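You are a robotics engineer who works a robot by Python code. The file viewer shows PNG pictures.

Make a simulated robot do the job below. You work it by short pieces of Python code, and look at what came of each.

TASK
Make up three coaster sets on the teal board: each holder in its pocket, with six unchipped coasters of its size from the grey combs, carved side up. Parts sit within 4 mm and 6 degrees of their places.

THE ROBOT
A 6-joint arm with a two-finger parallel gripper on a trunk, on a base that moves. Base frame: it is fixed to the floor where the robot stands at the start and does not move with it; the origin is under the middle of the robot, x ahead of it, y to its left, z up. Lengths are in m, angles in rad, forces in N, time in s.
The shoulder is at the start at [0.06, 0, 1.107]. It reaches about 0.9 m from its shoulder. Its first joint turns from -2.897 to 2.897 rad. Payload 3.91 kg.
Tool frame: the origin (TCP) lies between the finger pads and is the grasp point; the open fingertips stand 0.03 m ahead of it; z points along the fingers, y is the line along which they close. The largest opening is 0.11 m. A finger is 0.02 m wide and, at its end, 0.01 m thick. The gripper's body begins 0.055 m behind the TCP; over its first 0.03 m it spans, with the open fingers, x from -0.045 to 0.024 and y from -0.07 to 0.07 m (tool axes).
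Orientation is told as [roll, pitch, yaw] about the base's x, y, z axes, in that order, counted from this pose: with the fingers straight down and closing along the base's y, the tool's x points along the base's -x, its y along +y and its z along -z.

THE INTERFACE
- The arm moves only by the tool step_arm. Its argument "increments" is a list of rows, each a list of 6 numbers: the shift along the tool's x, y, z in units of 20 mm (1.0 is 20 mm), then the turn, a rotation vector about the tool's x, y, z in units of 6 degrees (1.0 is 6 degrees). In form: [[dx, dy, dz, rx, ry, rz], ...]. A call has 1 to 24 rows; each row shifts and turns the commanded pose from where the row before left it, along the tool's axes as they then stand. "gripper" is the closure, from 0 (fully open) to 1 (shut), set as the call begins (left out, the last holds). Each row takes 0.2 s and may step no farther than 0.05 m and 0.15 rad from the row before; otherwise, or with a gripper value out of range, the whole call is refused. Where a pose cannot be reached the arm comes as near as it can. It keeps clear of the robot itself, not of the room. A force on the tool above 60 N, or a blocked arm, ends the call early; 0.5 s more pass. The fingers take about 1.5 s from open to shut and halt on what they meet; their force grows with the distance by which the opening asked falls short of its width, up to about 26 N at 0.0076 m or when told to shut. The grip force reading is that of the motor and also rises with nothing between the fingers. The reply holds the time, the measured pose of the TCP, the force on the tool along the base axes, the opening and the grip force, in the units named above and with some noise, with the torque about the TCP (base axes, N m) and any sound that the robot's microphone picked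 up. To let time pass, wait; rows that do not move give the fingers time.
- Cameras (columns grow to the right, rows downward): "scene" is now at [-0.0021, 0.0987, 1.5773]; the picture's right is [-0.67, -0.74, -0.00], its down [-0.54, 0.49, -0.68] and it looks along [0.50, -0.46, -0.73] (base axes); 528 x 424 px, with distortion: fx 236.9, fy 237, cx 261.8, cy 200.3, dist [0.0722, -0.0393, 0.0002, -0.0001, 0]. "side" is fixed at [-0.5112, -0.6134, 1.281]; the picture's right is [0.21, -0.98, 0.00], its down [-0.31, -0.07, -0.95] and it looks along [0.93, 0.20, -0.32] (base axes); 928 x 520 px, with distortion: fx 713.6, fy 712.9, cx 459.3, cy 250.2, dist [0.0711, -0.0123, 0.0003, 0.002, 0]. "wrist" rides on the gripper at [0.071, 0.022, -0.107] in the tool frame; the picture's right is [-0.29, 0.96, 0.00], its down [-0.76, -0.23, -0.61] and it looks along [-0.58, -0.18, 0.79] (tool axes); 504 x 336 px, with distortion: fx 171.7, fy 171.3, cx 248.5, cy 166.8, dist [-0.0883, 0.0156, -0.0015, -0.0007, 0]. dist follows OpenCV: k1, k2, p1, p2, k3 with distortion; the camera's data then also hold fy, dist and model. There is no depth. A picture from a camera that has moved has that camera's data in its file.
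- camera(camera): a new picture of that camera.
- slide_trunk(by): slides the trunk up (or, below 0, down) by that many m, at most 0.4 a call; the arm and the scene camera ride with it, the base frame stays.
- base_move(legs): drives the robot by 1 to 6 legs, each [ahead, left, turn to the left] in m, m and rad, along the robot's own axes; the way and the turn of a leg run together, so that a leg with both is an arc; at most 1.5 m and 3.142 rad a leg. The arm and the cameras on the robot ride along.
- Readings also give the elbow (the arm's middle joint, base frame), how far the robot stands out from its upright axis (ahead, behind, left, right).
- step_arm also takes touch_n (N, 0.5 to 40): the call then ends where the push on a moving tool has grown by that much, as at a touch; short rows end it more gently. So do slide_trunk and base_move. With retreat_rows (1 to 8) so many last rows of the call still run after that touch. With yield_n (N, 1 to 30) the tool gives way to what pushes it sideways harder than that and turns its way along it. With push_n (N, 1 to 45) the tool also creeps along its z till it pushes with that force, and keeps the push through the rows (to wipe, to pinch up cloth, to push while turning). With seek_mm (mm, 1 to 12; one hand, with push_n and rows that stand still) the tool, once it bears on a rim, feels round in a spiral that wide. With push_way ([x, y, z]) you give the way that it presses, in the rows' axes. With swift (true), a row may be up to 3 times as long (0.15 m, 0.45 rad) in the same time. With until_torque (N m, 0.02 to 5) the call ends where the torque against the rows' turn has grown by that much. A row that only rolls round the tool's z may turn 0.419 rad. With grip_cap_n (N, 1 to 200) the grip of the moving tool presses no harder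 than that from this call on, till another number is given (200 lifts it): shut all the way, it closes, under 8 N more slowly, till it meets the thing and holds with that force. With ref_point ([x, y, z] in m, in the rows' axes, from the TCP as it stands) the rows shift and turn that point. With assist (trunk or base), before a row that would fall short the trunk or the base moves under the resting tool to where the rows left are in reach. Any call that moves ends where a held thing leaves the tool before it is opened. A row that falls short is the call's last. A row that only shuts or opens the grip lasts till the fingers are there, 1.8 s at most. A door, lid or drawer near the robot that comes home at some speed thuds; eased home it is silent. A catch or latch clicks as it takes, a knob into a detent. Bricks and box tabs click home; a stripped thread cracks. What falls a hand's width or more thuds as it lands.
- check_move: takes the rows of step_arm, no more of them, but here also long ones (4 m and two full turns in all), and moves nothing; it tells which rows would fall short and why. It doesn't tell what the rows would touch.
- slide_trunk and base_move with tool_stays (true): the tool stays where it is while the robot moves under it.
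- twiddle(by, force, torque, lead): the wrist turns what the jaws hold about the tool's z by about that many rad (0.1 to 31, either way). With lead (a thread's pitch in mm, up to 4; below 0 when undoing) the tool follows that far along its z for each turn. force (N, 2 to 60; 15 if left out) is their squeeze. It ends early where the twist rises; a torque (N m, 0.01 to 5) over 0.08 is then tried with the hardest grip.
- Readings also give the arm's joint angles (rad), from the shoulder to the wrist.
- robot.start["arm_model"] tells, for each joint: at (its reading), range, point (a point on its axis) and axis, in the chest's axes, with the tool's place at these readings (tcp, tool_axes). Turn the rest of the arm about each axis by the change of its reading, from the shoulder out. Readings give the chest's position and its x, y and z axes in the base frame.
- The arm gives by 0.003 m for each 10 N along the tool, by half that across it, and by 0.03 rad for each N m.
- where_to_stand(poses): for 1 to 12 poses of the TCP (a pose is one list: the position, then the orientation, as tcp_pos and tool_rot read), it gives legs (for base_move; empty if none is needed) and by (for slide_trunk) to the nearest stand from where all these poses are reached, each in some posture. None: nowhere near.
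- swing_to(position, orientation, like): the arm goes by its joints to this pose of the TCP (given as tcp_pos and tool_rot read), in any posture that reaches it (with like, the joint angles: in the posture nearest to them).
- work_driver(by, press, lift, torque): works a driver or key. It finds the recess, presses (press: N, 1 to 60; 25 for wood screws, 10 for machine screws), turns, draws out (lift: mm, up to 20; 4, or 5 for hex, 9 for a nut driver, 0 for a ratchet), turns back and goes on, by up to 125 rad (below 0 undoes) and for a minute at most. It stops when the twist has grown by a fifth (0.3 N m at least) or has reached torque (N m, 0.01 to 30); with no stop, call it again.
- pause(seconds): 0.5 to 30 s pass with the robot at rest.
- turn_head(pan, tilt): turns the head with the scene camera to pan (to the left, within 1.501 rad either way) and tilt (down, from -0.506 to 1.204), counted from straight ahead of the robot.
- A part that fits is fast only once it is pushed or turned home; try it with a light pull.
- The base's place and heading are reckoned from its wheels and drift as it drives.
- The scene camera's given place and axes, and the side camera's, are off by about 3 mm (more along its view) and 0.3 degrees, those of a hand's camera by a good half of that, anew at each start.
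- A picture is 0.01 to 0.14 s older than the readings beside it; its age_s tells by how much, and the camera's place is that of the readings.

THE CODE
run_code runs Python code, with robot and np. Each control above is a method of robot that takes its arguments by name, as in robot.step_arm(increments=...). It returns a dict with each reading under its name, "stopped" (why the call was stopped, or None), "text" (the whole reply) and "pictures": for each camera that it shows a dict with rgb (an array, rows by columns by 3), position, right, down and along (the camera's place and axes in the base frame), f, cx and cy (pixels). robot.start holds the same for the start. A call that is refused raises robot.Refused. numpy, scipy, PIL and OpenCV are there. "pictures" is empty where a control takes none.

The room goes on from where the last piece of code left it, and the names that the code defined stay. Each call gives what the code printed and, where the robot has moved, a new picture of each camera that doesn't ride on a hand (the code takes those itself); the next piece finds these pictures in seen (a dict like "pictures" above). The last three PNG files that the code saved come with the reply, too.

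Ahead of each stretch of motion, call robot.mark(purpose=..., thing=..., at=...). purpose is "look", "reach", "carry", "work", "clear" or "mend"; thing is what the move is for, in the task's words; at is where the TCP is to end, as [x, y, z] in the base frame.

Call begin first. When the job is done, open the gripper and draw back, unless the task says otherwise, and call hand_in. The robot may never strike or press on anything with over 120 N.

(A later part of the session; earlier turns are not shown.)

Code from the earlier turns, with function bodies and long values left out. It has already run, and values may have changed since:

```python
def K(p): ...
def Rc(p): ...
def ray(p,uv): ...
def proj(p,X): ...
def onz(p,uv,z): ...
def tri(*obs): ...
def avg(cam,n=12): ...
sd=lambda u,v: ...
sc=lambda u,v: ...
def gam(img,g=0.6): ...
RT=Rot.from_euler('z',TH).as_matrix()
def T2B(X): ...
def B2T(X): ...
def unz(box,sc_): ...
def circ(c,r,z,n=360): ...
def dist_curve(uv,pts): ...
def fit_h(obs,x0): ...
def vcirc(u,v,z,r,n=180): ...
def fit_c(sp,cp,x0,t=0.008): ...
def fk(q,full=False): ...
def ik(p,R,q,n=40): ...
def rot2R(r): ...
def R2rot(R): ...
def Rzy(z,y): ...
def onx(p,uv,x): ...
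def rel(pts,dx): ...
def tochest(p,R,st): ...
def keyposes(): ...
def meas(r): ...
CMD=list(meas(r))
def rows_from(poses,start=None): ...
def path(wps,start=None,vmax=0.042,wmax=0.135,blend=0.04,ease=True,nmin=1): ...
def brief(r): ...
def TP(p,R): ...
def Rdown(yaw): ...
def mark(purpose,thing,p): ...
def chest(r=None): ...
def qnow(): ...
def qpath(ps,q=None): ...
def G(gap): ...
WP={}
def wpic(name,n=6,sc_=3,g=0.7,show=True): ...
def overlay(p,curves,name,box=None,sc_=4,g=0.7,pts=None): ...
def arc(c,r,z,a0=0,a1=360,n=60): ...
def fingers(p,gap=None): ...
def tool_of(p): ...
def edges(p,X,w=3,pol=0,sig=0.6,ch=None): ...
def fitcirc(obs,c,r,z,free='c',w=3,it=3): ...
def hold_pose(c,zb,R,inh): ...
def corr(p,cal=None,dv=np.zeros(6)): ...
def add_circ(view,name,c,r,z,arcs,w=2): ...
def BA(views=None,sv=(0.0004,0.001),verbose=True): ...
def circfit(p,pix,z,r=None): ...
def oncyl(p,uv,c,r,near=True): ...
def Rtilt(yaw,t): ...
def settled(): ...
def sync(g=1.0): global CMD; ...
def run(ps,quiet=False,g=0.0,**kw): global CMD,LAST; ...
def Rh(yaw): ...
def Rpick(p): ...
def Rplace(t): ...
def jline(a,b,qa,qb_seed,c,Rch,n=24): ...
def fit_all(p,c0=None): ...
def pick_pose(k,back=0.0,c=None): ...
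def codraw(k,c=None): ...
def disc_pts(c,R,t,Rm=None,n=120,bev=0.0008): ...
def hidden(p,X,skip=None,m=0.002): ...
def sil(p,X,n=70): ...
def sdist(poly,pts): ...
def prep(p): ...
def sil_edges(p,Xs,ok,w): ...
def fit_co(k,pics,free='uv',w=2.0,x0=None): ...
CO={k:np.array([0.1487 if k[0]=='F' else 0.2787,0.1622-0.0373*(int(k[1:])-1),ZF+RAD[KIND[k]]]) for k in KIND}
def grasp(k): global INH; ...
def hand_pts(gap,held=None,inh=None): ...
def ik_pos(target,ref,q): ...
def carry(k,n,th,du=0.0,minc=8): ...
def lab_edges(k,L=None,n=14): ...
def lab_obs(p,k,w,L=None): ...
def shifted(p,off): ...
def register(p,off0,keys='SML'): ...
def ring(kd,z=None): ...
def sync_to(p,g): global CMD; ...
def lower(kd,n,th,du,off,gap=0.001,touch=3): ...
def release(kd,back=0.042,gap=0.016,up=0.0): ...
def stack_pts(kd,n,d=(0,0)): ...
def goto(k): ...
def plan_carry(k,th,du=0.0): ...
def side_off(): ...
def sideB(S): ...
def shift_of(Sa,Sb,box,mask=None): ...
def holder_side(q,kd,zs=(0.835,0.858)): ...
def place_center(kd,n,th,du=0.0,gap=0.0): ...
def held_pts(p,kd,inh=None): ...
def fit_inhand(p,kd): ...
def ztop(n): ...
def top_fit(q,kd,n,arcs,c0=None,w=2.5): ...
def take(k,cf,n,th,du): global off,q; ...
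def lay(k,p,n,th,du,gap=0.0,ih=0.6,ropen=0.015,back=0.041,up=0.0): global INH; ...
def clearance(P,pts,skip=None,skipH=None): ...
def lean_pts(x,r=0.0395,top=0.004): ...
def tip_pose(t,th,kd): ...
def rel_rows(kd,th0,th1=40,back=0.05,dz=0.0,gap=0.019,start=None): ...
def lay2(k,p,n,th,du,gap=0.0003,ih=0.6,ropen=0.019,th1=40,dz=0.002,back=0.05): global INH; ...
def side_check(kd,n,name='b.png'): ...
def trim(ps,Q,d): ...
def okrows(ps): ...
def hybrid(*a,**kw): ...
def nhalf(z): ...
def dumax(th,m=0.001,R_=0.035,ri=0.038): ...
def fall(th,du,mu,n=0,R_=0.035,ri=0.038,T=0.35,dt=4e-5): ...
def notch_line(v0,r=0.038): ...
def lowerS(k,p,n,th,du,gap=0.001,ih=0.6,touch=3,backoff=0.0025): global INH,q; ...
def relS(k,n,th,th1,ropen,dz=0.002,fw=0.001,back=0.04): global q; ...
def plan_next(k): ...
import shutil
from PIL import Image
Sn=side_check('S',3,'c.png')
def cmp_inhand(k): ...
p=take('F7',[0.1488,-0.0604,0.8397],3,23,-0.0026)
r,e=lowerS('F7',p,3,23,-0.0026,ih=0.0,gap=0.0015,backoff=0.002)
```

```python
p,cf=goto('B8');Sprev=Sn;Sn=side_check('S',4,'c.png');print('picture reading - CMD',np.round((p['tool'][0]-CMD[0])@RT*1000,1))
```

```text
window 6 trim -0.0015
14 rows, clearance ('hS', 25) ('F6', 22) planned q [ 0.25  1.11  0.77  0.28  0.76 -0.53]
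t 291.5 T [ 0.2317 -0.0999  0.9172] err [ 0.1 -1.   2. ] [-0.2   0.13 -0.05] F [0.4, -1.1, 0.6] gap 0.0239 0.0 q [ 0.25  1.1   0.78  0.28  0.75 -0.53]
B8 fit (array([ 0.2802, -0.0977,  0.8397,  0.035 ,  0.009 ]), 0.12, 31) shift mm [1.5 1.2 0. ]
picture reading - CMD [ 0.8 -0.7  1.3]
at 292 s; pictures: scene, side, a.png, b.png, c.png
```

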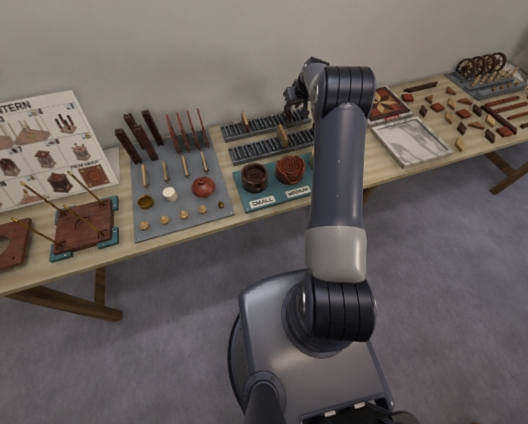

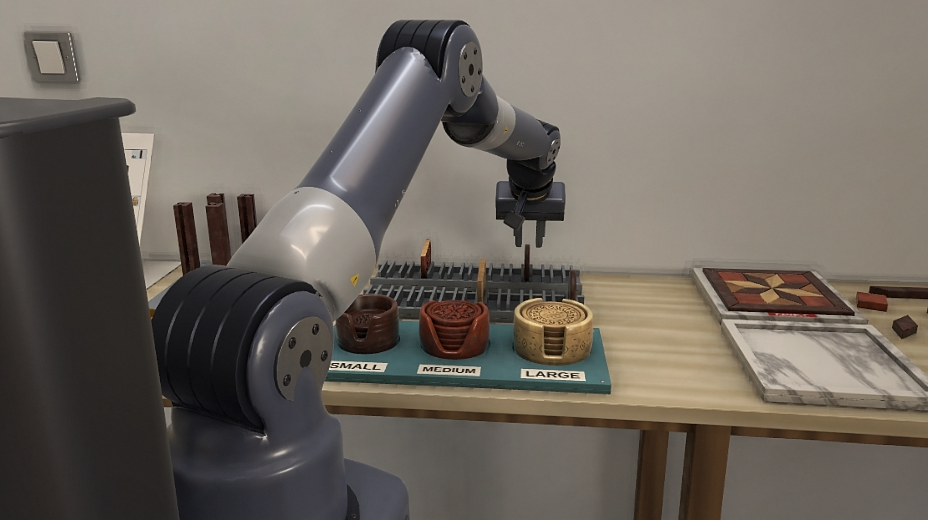

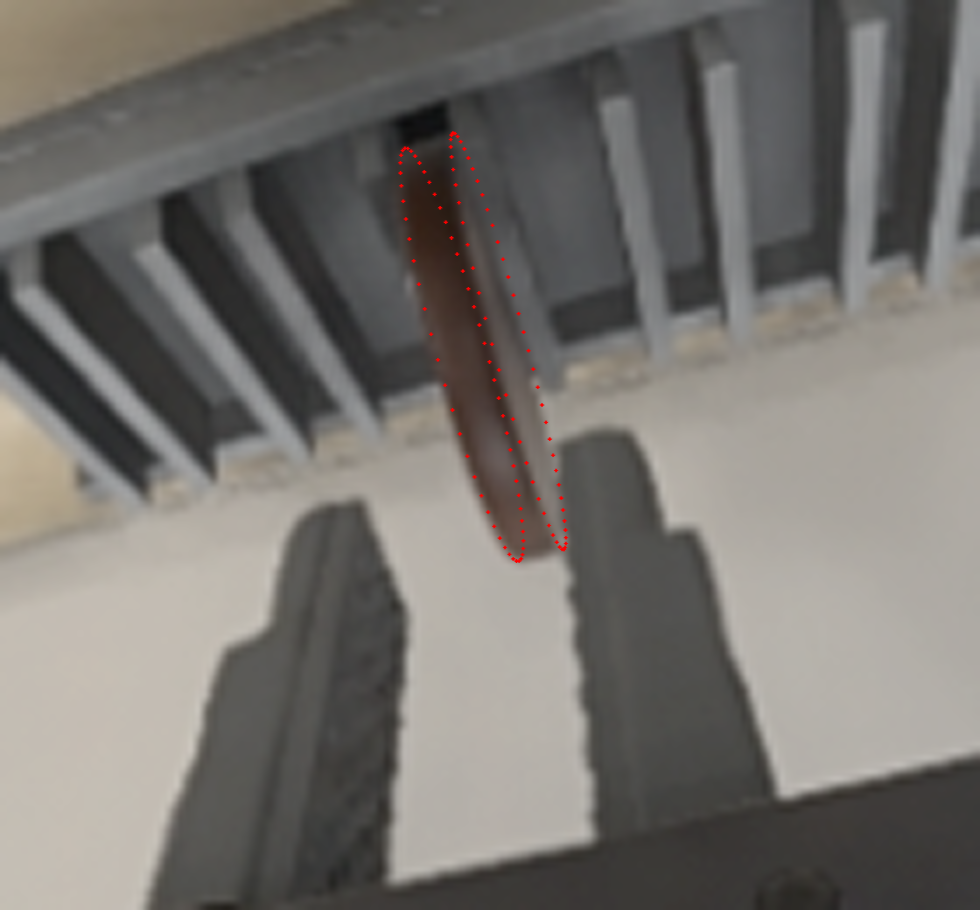

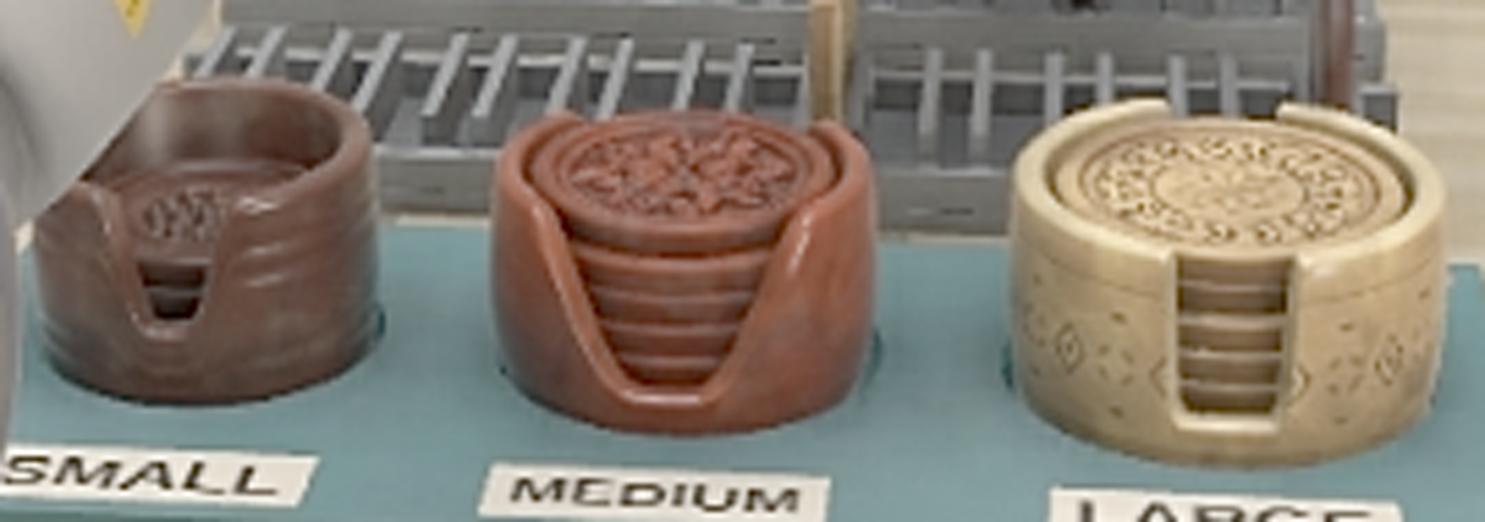

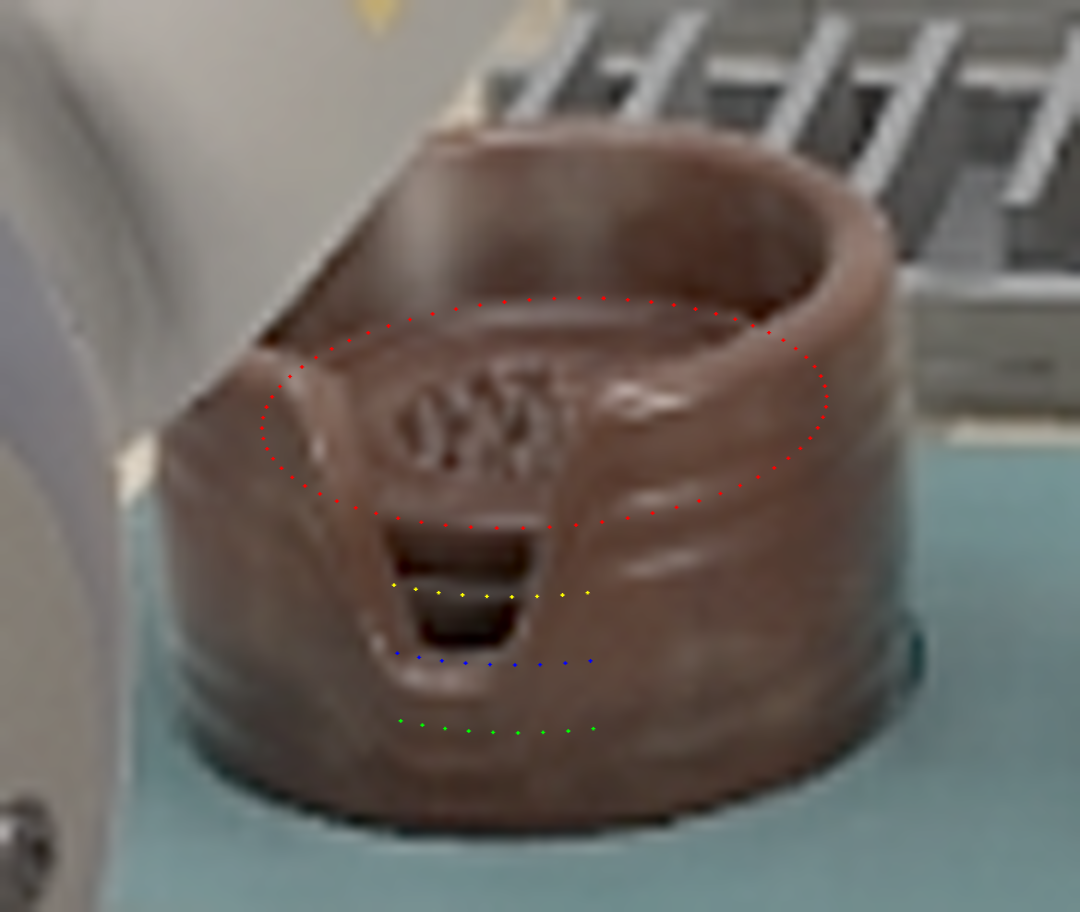

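```python
p=take('B8',[0.2797,-0.0977,0.8397],4,20,-0.002);cmp_inhand('B8')
```

```text
t 292.8 T [ 0.2528 -0.0993  0.8825] err [ 0.1 -1.6 -0.5] [-0.12  0.15 -0.07] F [-0.1, -0.2, -0.5] gap 0.0239 0.1 q [ 0.24  1.21  0.67  0.27  0.75 -0.51]
t 293.3 T [ 0.2529 -0.099   0.8826] err [ 0.2 -1.3 -0.4] [-0.11  0.2  -0.07] F [0.2, -0.1, -0.4] gap 0.0081 25.9 q [ 0.24  1.21  0.67  0.27  0.76 -0.51]
  >> ['mean force: [-0.18, 0.13, 0.11]']
in hand [-0.001   0.0003  0.0511]
window 7 trim -0.0
16 rows, clearance ('F6', 23) ('hS', 10) planned q [-0.18  0.74  2.33  0.06 -1.16 -1.57]
t 297.1 T [-0.0471  0.1388  0.9103] err [ 0.4  0.9 -0.3] [0.12 0.03 0.01] F [0.4, 0.3, -1.0] gap 0.008 26.1 q [-0.17  0.74  2.33  0.05 -1.15 -1.57]
off [-0.2556  4.1296  1.9863] ([('S', 0, 12), ('S', 1, 12), ('S', 2, 6)], 0.12)
in-hand change mm [-0.4 -0.5  0.9] 42
coaster vs wanted mm [-1.2  1.4 27.3]
at 297 s; pictures: scene, side, a.png, b.png
```

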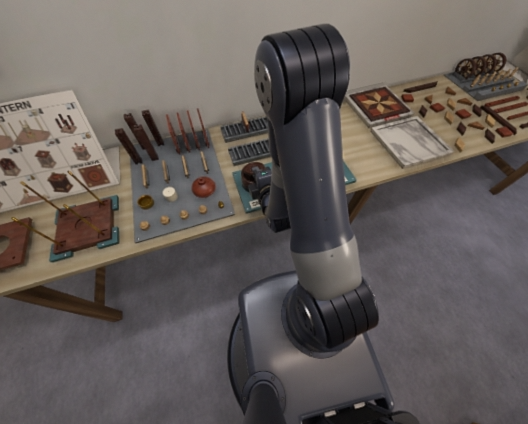

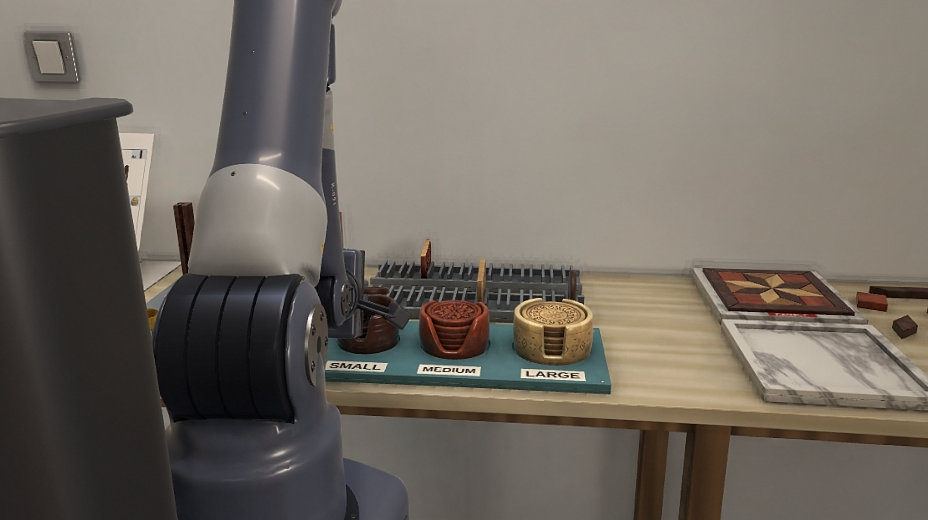

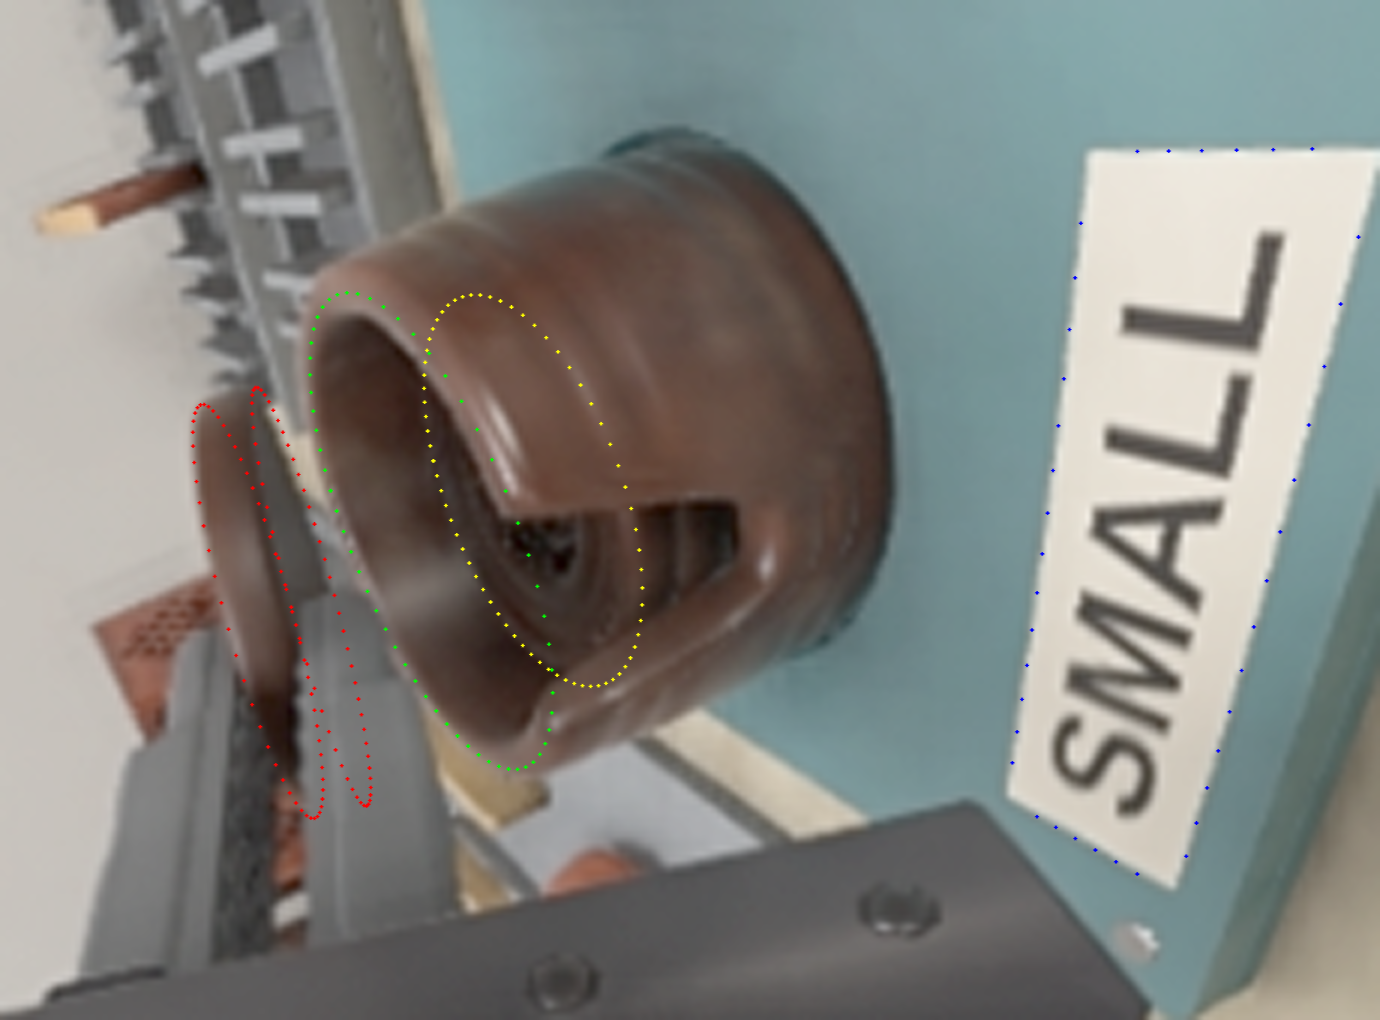

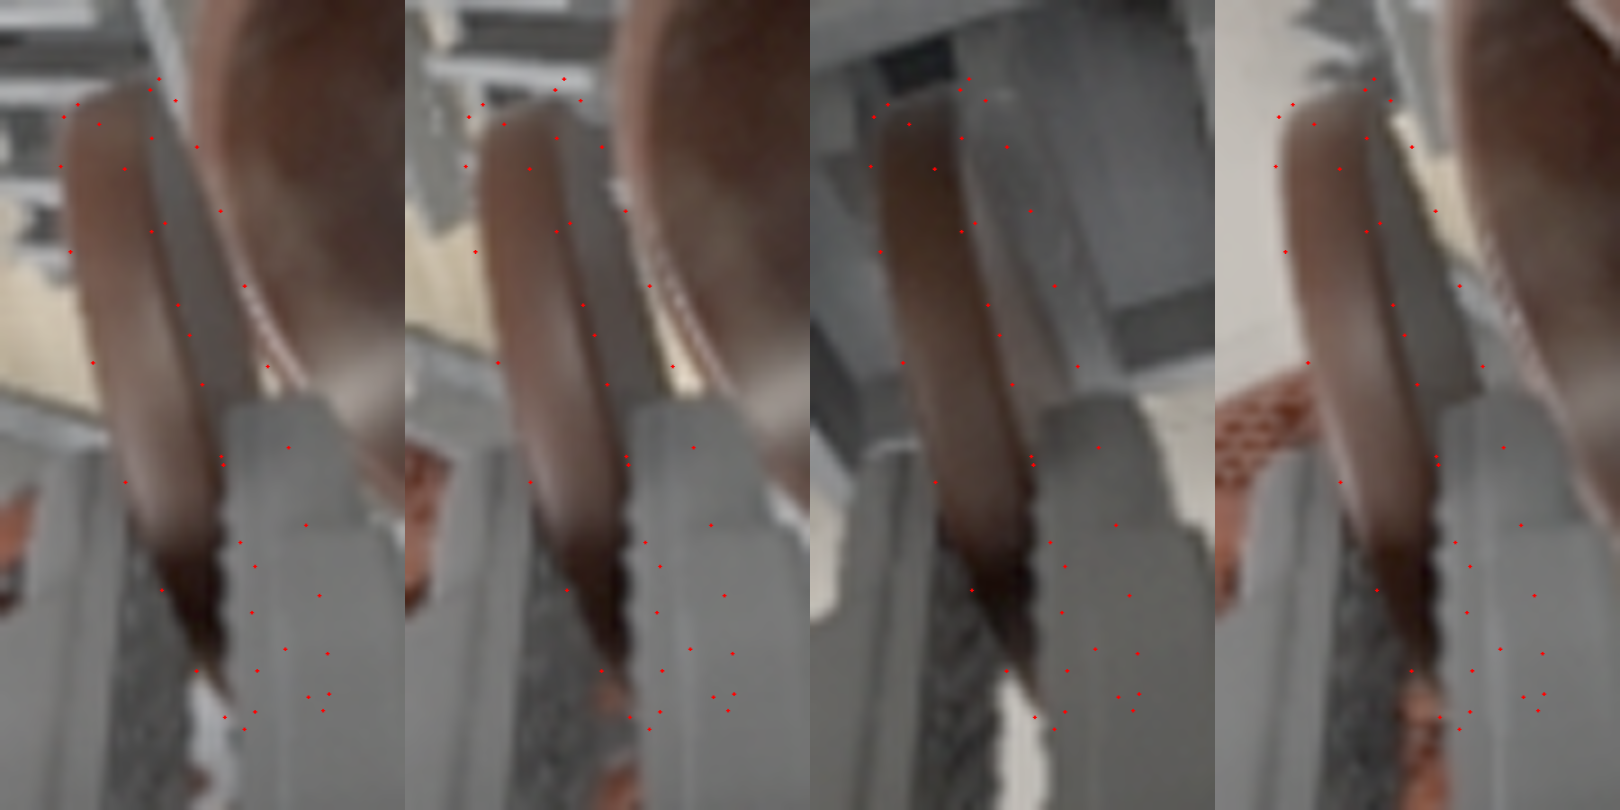

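```python
INH=np.array([-0.0008,0,0.0509])
r,e=lowerS('B8',p,4,20,-0.002,ih=0.0,gap=0.0012,backoff=0.0015)
assert not r['stopped'] and e[2]<3.5
shutil.copy('c.png','b.png')
relS('B8',4,20,41,0.017,fw=0.0,dz=0.002)
```

```text
t 299.4 T [-0.0469  0.1361  0.8844] err [ 0.3 -2.5  0.6] [ 0.04 -0.03 -0.16] F [0.5, 0.1, -0.1] gap 0.008 26.2 q [-0.17  0.86  2.31  0.04 -1.25 -1.57]
at release, vs wanted mm [ 0.3 -0.7  0.4] off [-0.4  4.4  2.4] ([('S', 0, 7), ('S', 1, 10), ('S', 2, 6)], 0.18) INH [-0.0008  0.      0.0509]
finger at wall [-0.0372  0.1235  0.8631] [-0.0372  0.1435  0.8631] notch [0.121 0.149]
t 300.4 T [-0.047   0.1363  0.8843] err [ 0.2 -2.3  0.6] [ 0.    0.02 -0.17] F [0.5, 0.6, -0.4] gap 0.017 0.1 q [-0.17  0.86  2.31  0.05 -1.25 -1.57]
  >> ['mean force: [-0.09, 0.06, -0.29]']
t 302.3 T [-0.0696  0.1379  0.9141] err [ 2.2 -0.8 -1.3] [-0.01 -0.26 -0.05] F [0.9, 0.9, -0.2] gap 0.017 0.2 q [-0.17  0.45  2.3   0.07 -0.47 -1.61]
at 302 s; pictures: scene, side, b.png, c.png
```

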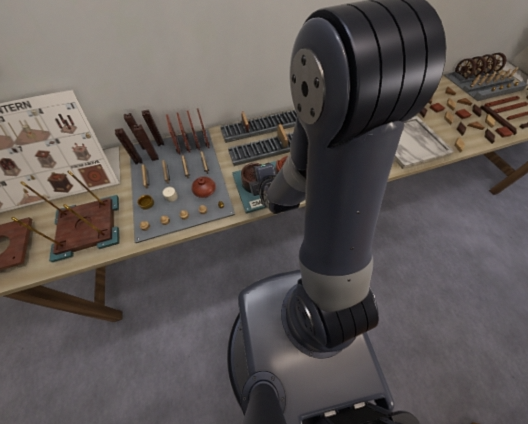

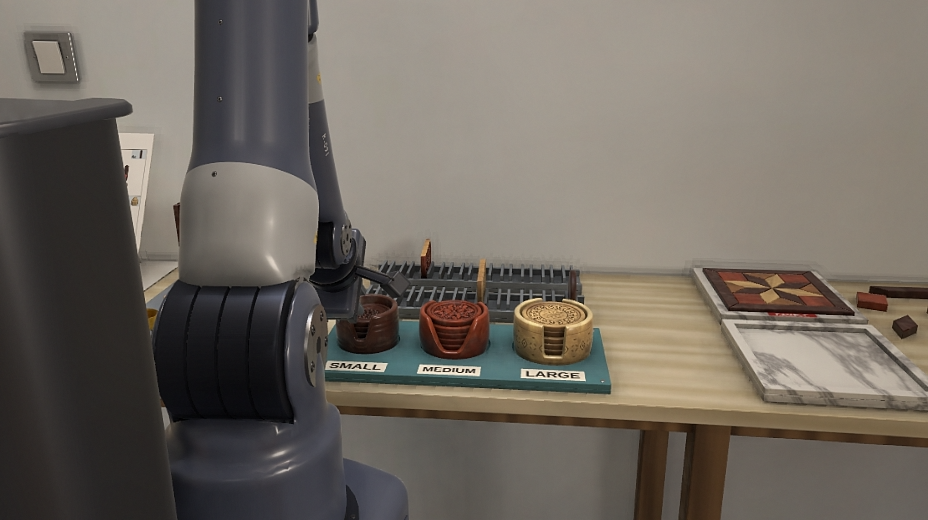

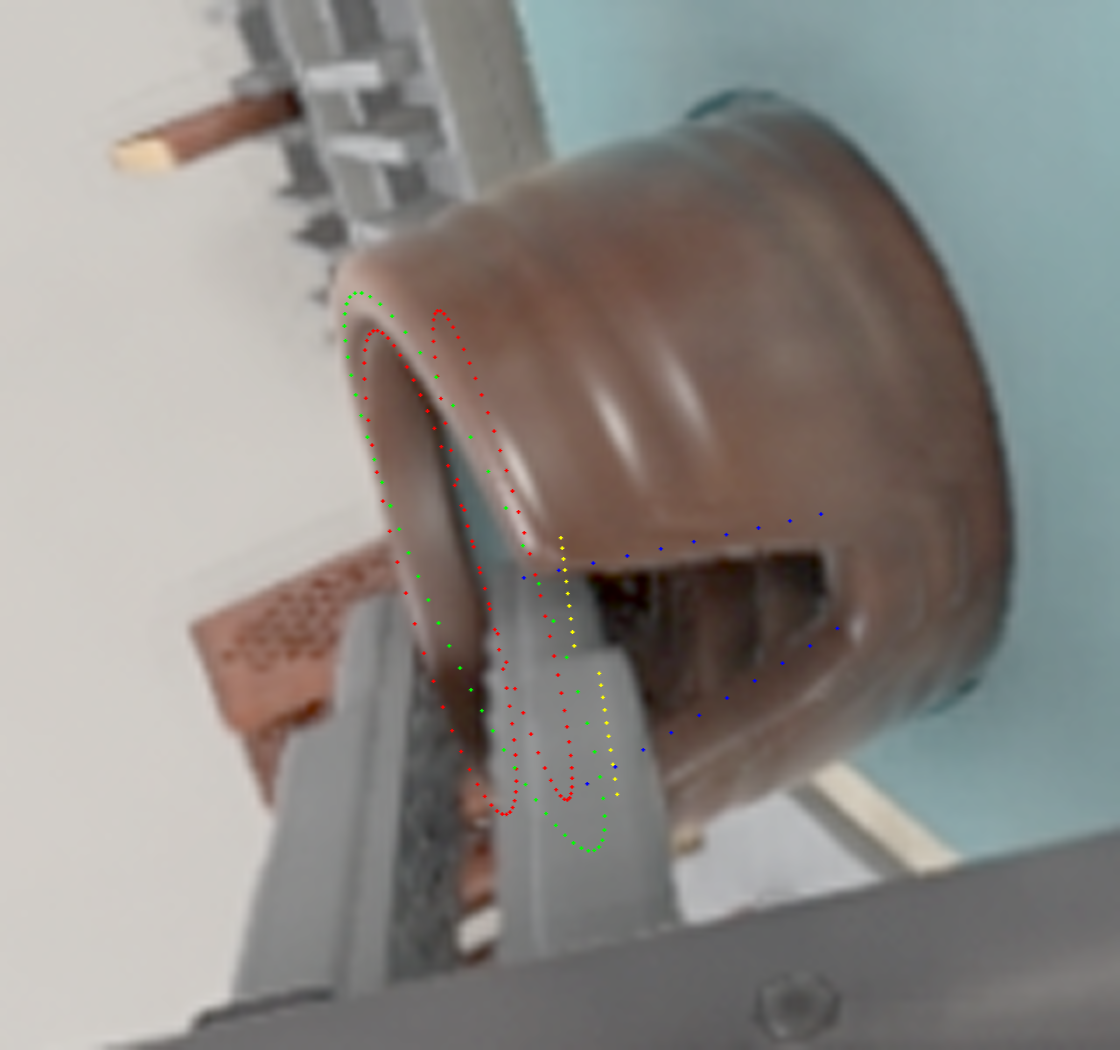

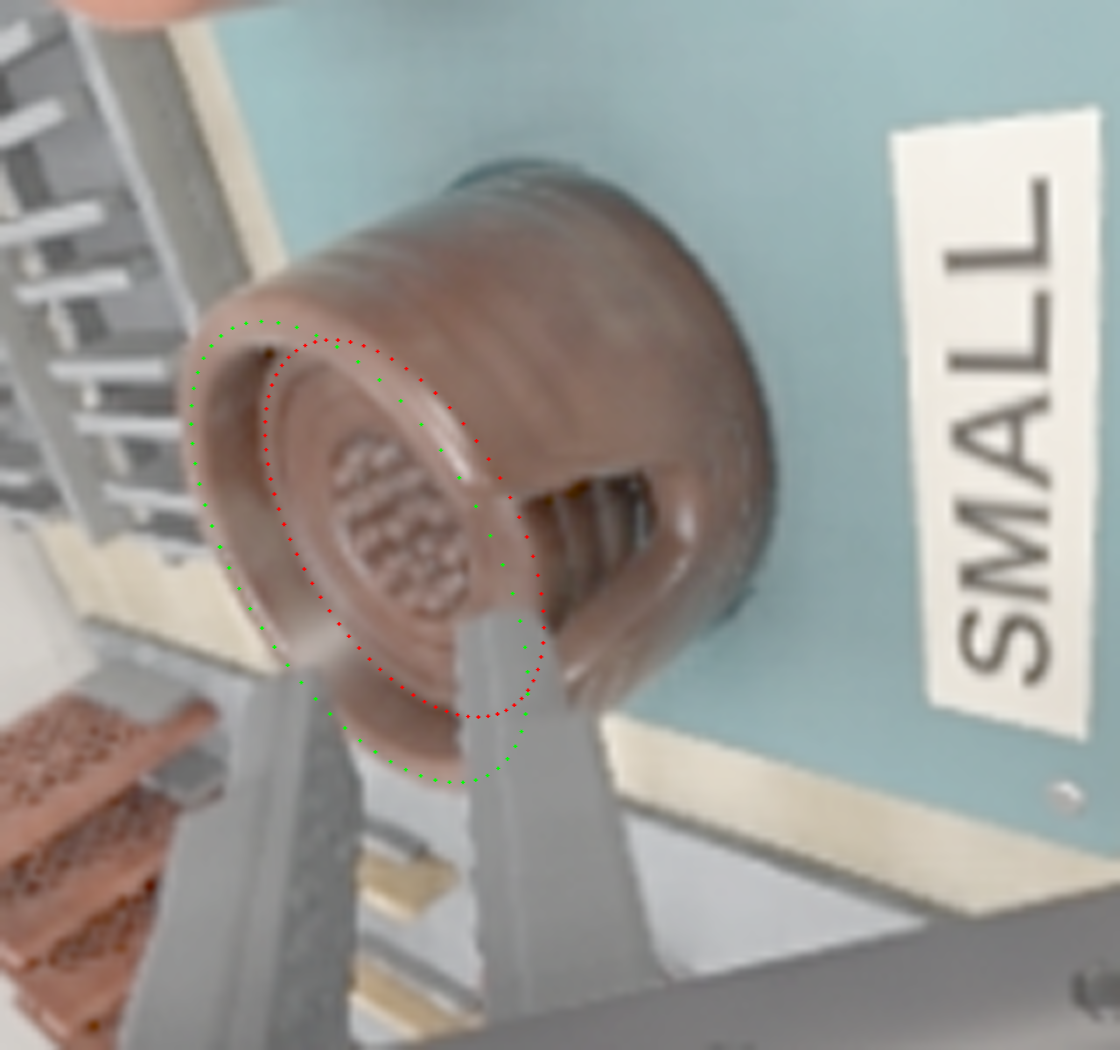

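```python
p,cf=goto('F10');Sprev=Sn;Sn=side_check('S',5,'c.png');print('picture reading - CMD',np.round((p['tool'][0]-CMD[0])@RT*1000,1))
```

```text
window 5 trim -0.0
14 rows, clearance ('hS', 29) ('F10', 26) planned q [ 0.43  0.93  1.04  0.3   0.82 -0.72]
t 306.2 T [ 0.1117 -0.1745  0.9207] err [-0.8 -1.  -0.3] [ 0.01  0.02 -0.35] F [0.6, -0.7, 0.6] gap 0.0238 0.0 q [ 0.43  0.93  1.05  0.3   0.82 -0.72]
F10 fit (array([ 0.1475, -0.1743,  0.8397,  0.035 ,  0.009 ]), 0.45, 6) shift mm [-1.2 -0.8  0. ]
picture reading - CMD [ 0.2 -0.1  0.2]
at 306 s; pictures: scene, side, a.png, b.png, c.png
```

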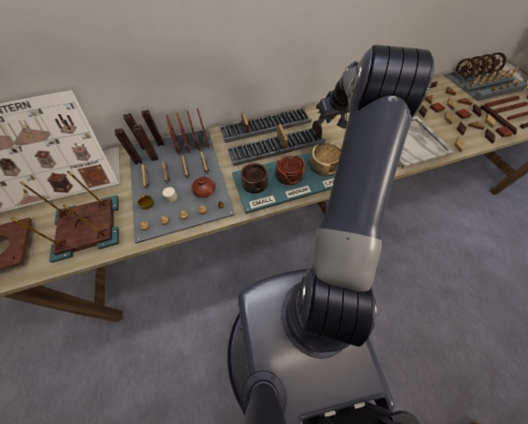

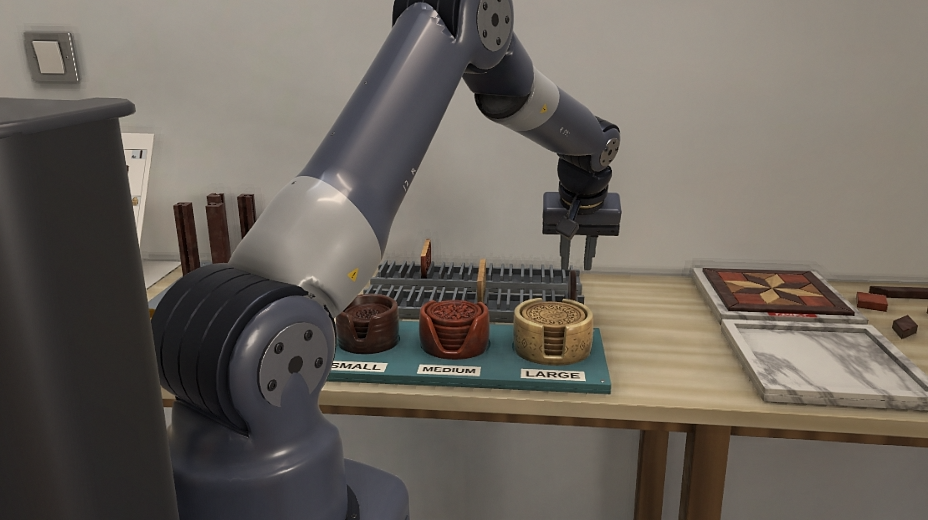

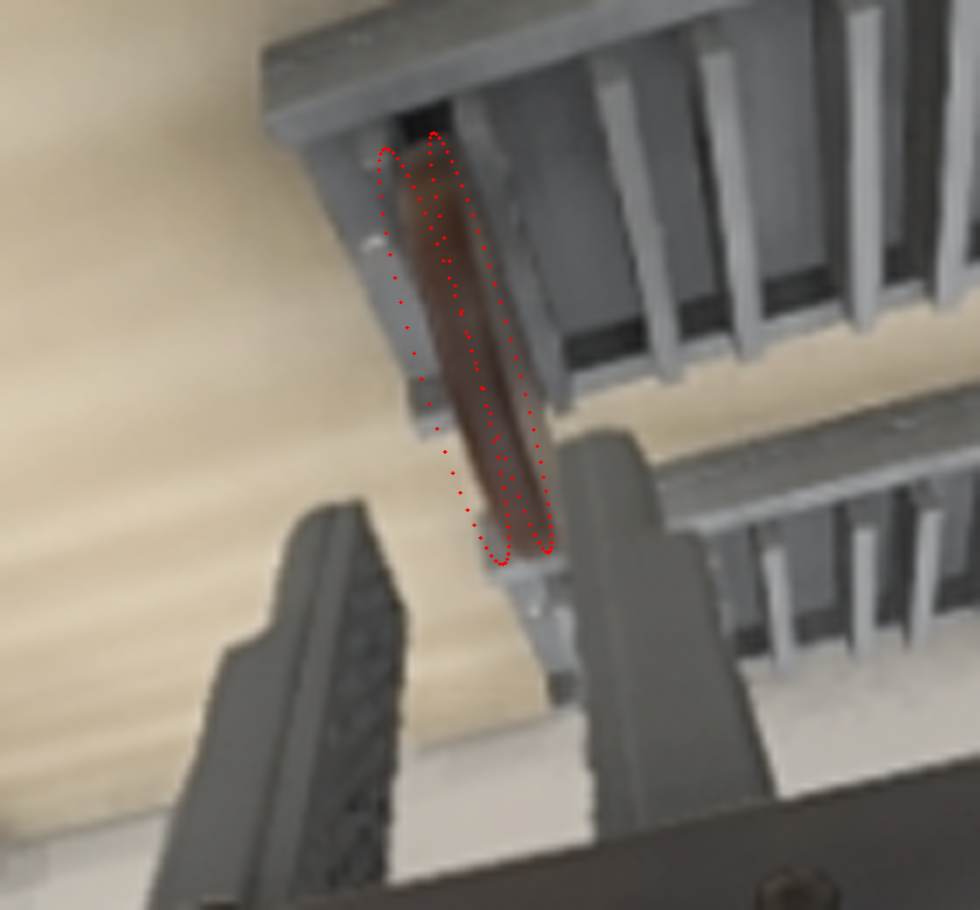

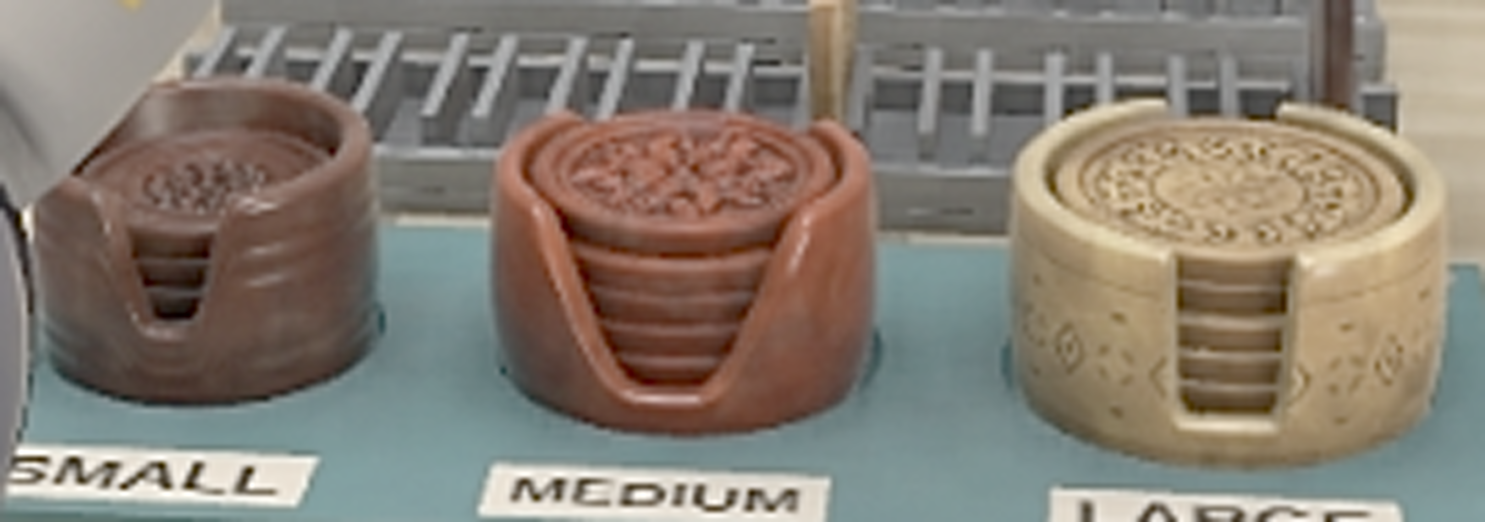

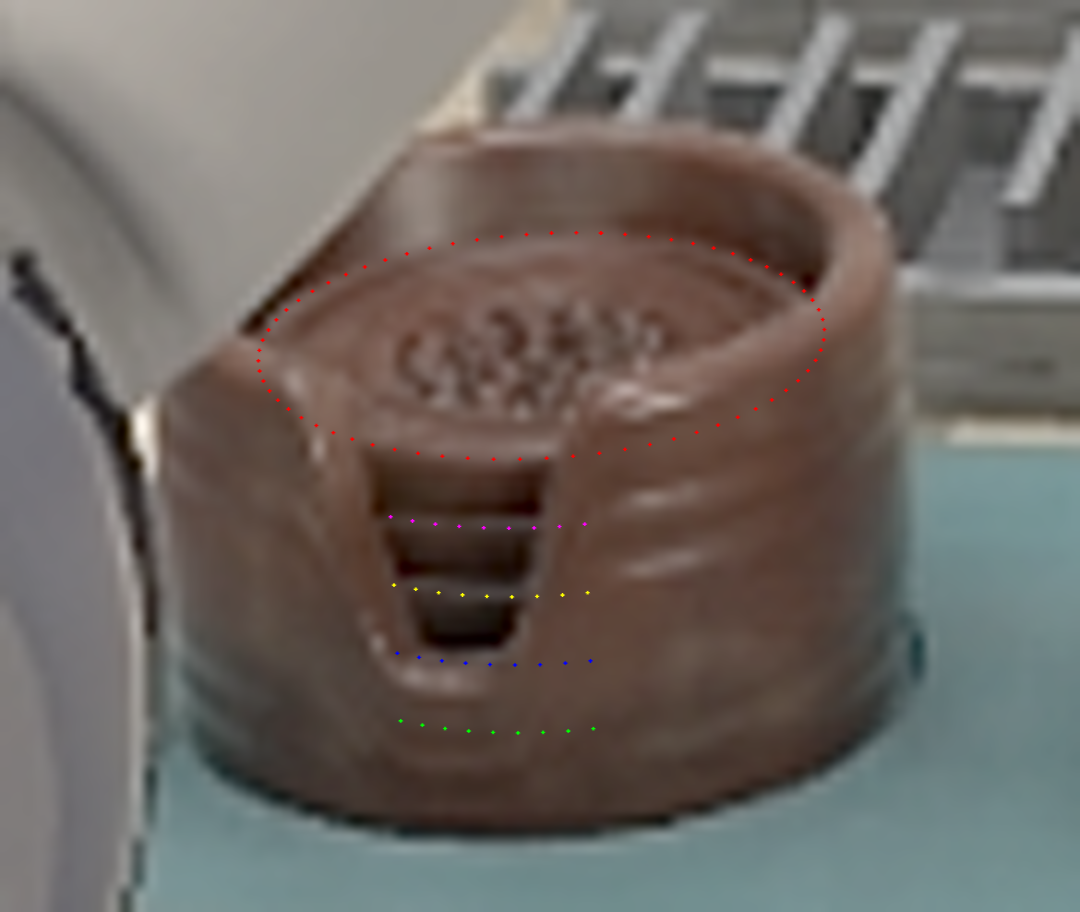

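```python
CO['F10']=np.array([0.148,-0.1716,0.8397]);x=fit_co('F10',[p],'uv',w=2.2);print(x)
overlay(p,[codraw('F10',x[0][:3])],'a.png',(180,65,320,195),7)
```

```text
(array([ 0.1478, -0.1708,  0.8397,  0.035 ,  0.009 ]), 0.13, 31)
at 306 s; pictures: a.png
```

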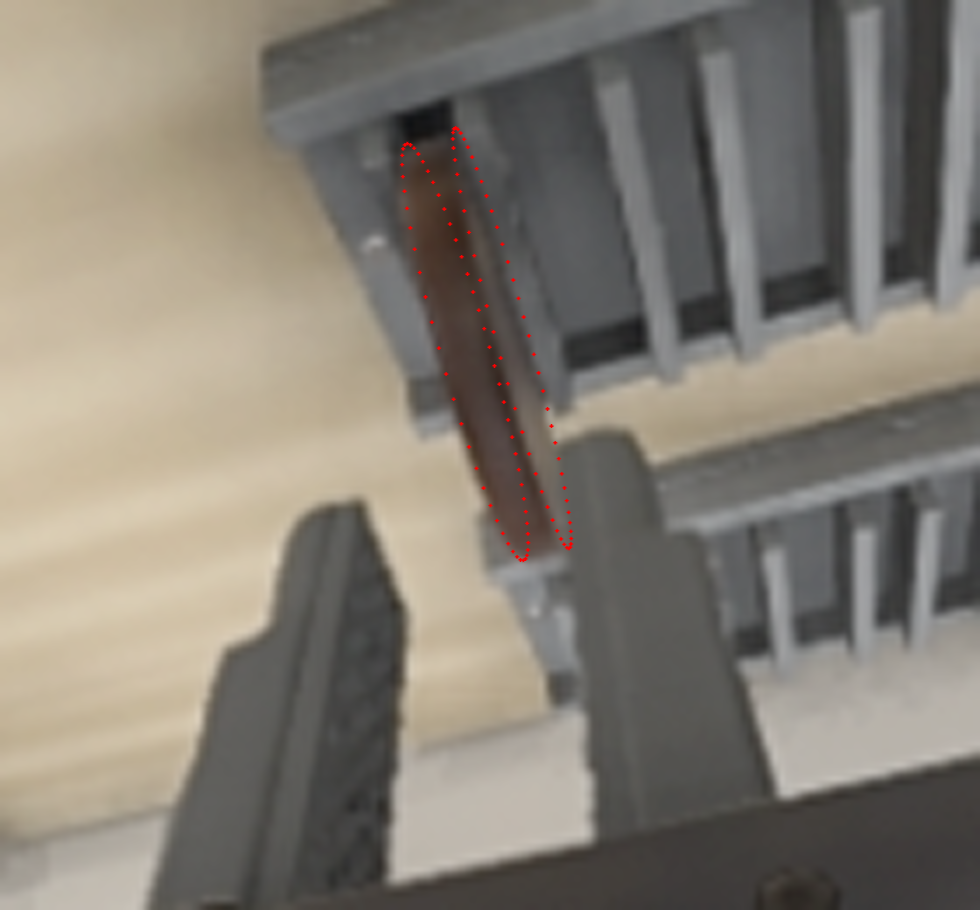

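```python
p=take('F10',[0.1484,-0.1712,0.8397],5,20,-0.0012);cmp_inhand('F10')
```

```text
t 307.5 T [ 0.1282 -0.1722  0.8865] err [ 0.6 -1.   0.2] [ 0.04  0.04 -0.29] F [-0.7, -0.1, 0.1] gap 0.0238 0.1 q [ 0.42  1.01  1.    0.3   0.78 -0.71]
t 308.0 T [ 0.1276 -0.1729  0.8865] err [-0.1 -1.7  0.2] [0.03 0.06 0.11] F [0.1, -0.2, 0.5] gap 0.0081 25.8 q [ 0.42  1.02  1.    0.3   0.78 -0.72]
  >> ['mean force: [0.13, 0.3, 0.26]']
in hand [-0.0003  0.0003  0.0502]
window 6 trim -0.0015
16 rows, clearance ('hS', 25) ('hS', 10) planned q [-0.18  0.74  2.32  0.06 -1.14 -1.58]
t 312.2 T [-0.0454  0.1379  0.9102] err [ 0.4 -0.8 -0.1] [ 0.23 -0.07  0.1 ] F [0.2, 0.3, -0.1] gap 0.008 25.9 q [-0.17  0.75  2.32  0.04 -1.15 -1.57]
off [-0.1631  3.5124  2.0485] ([('S', 0, 12), ('S', 1, 12), ('S', 2, 6)], 0.13)
in-hand change mm [-2.5 -1.6  8.4] 44
coaster vs wanted mm [ 0.3 -0.5 17.7]
at 312 s; pictures: scene, side, a.png, b.png
```

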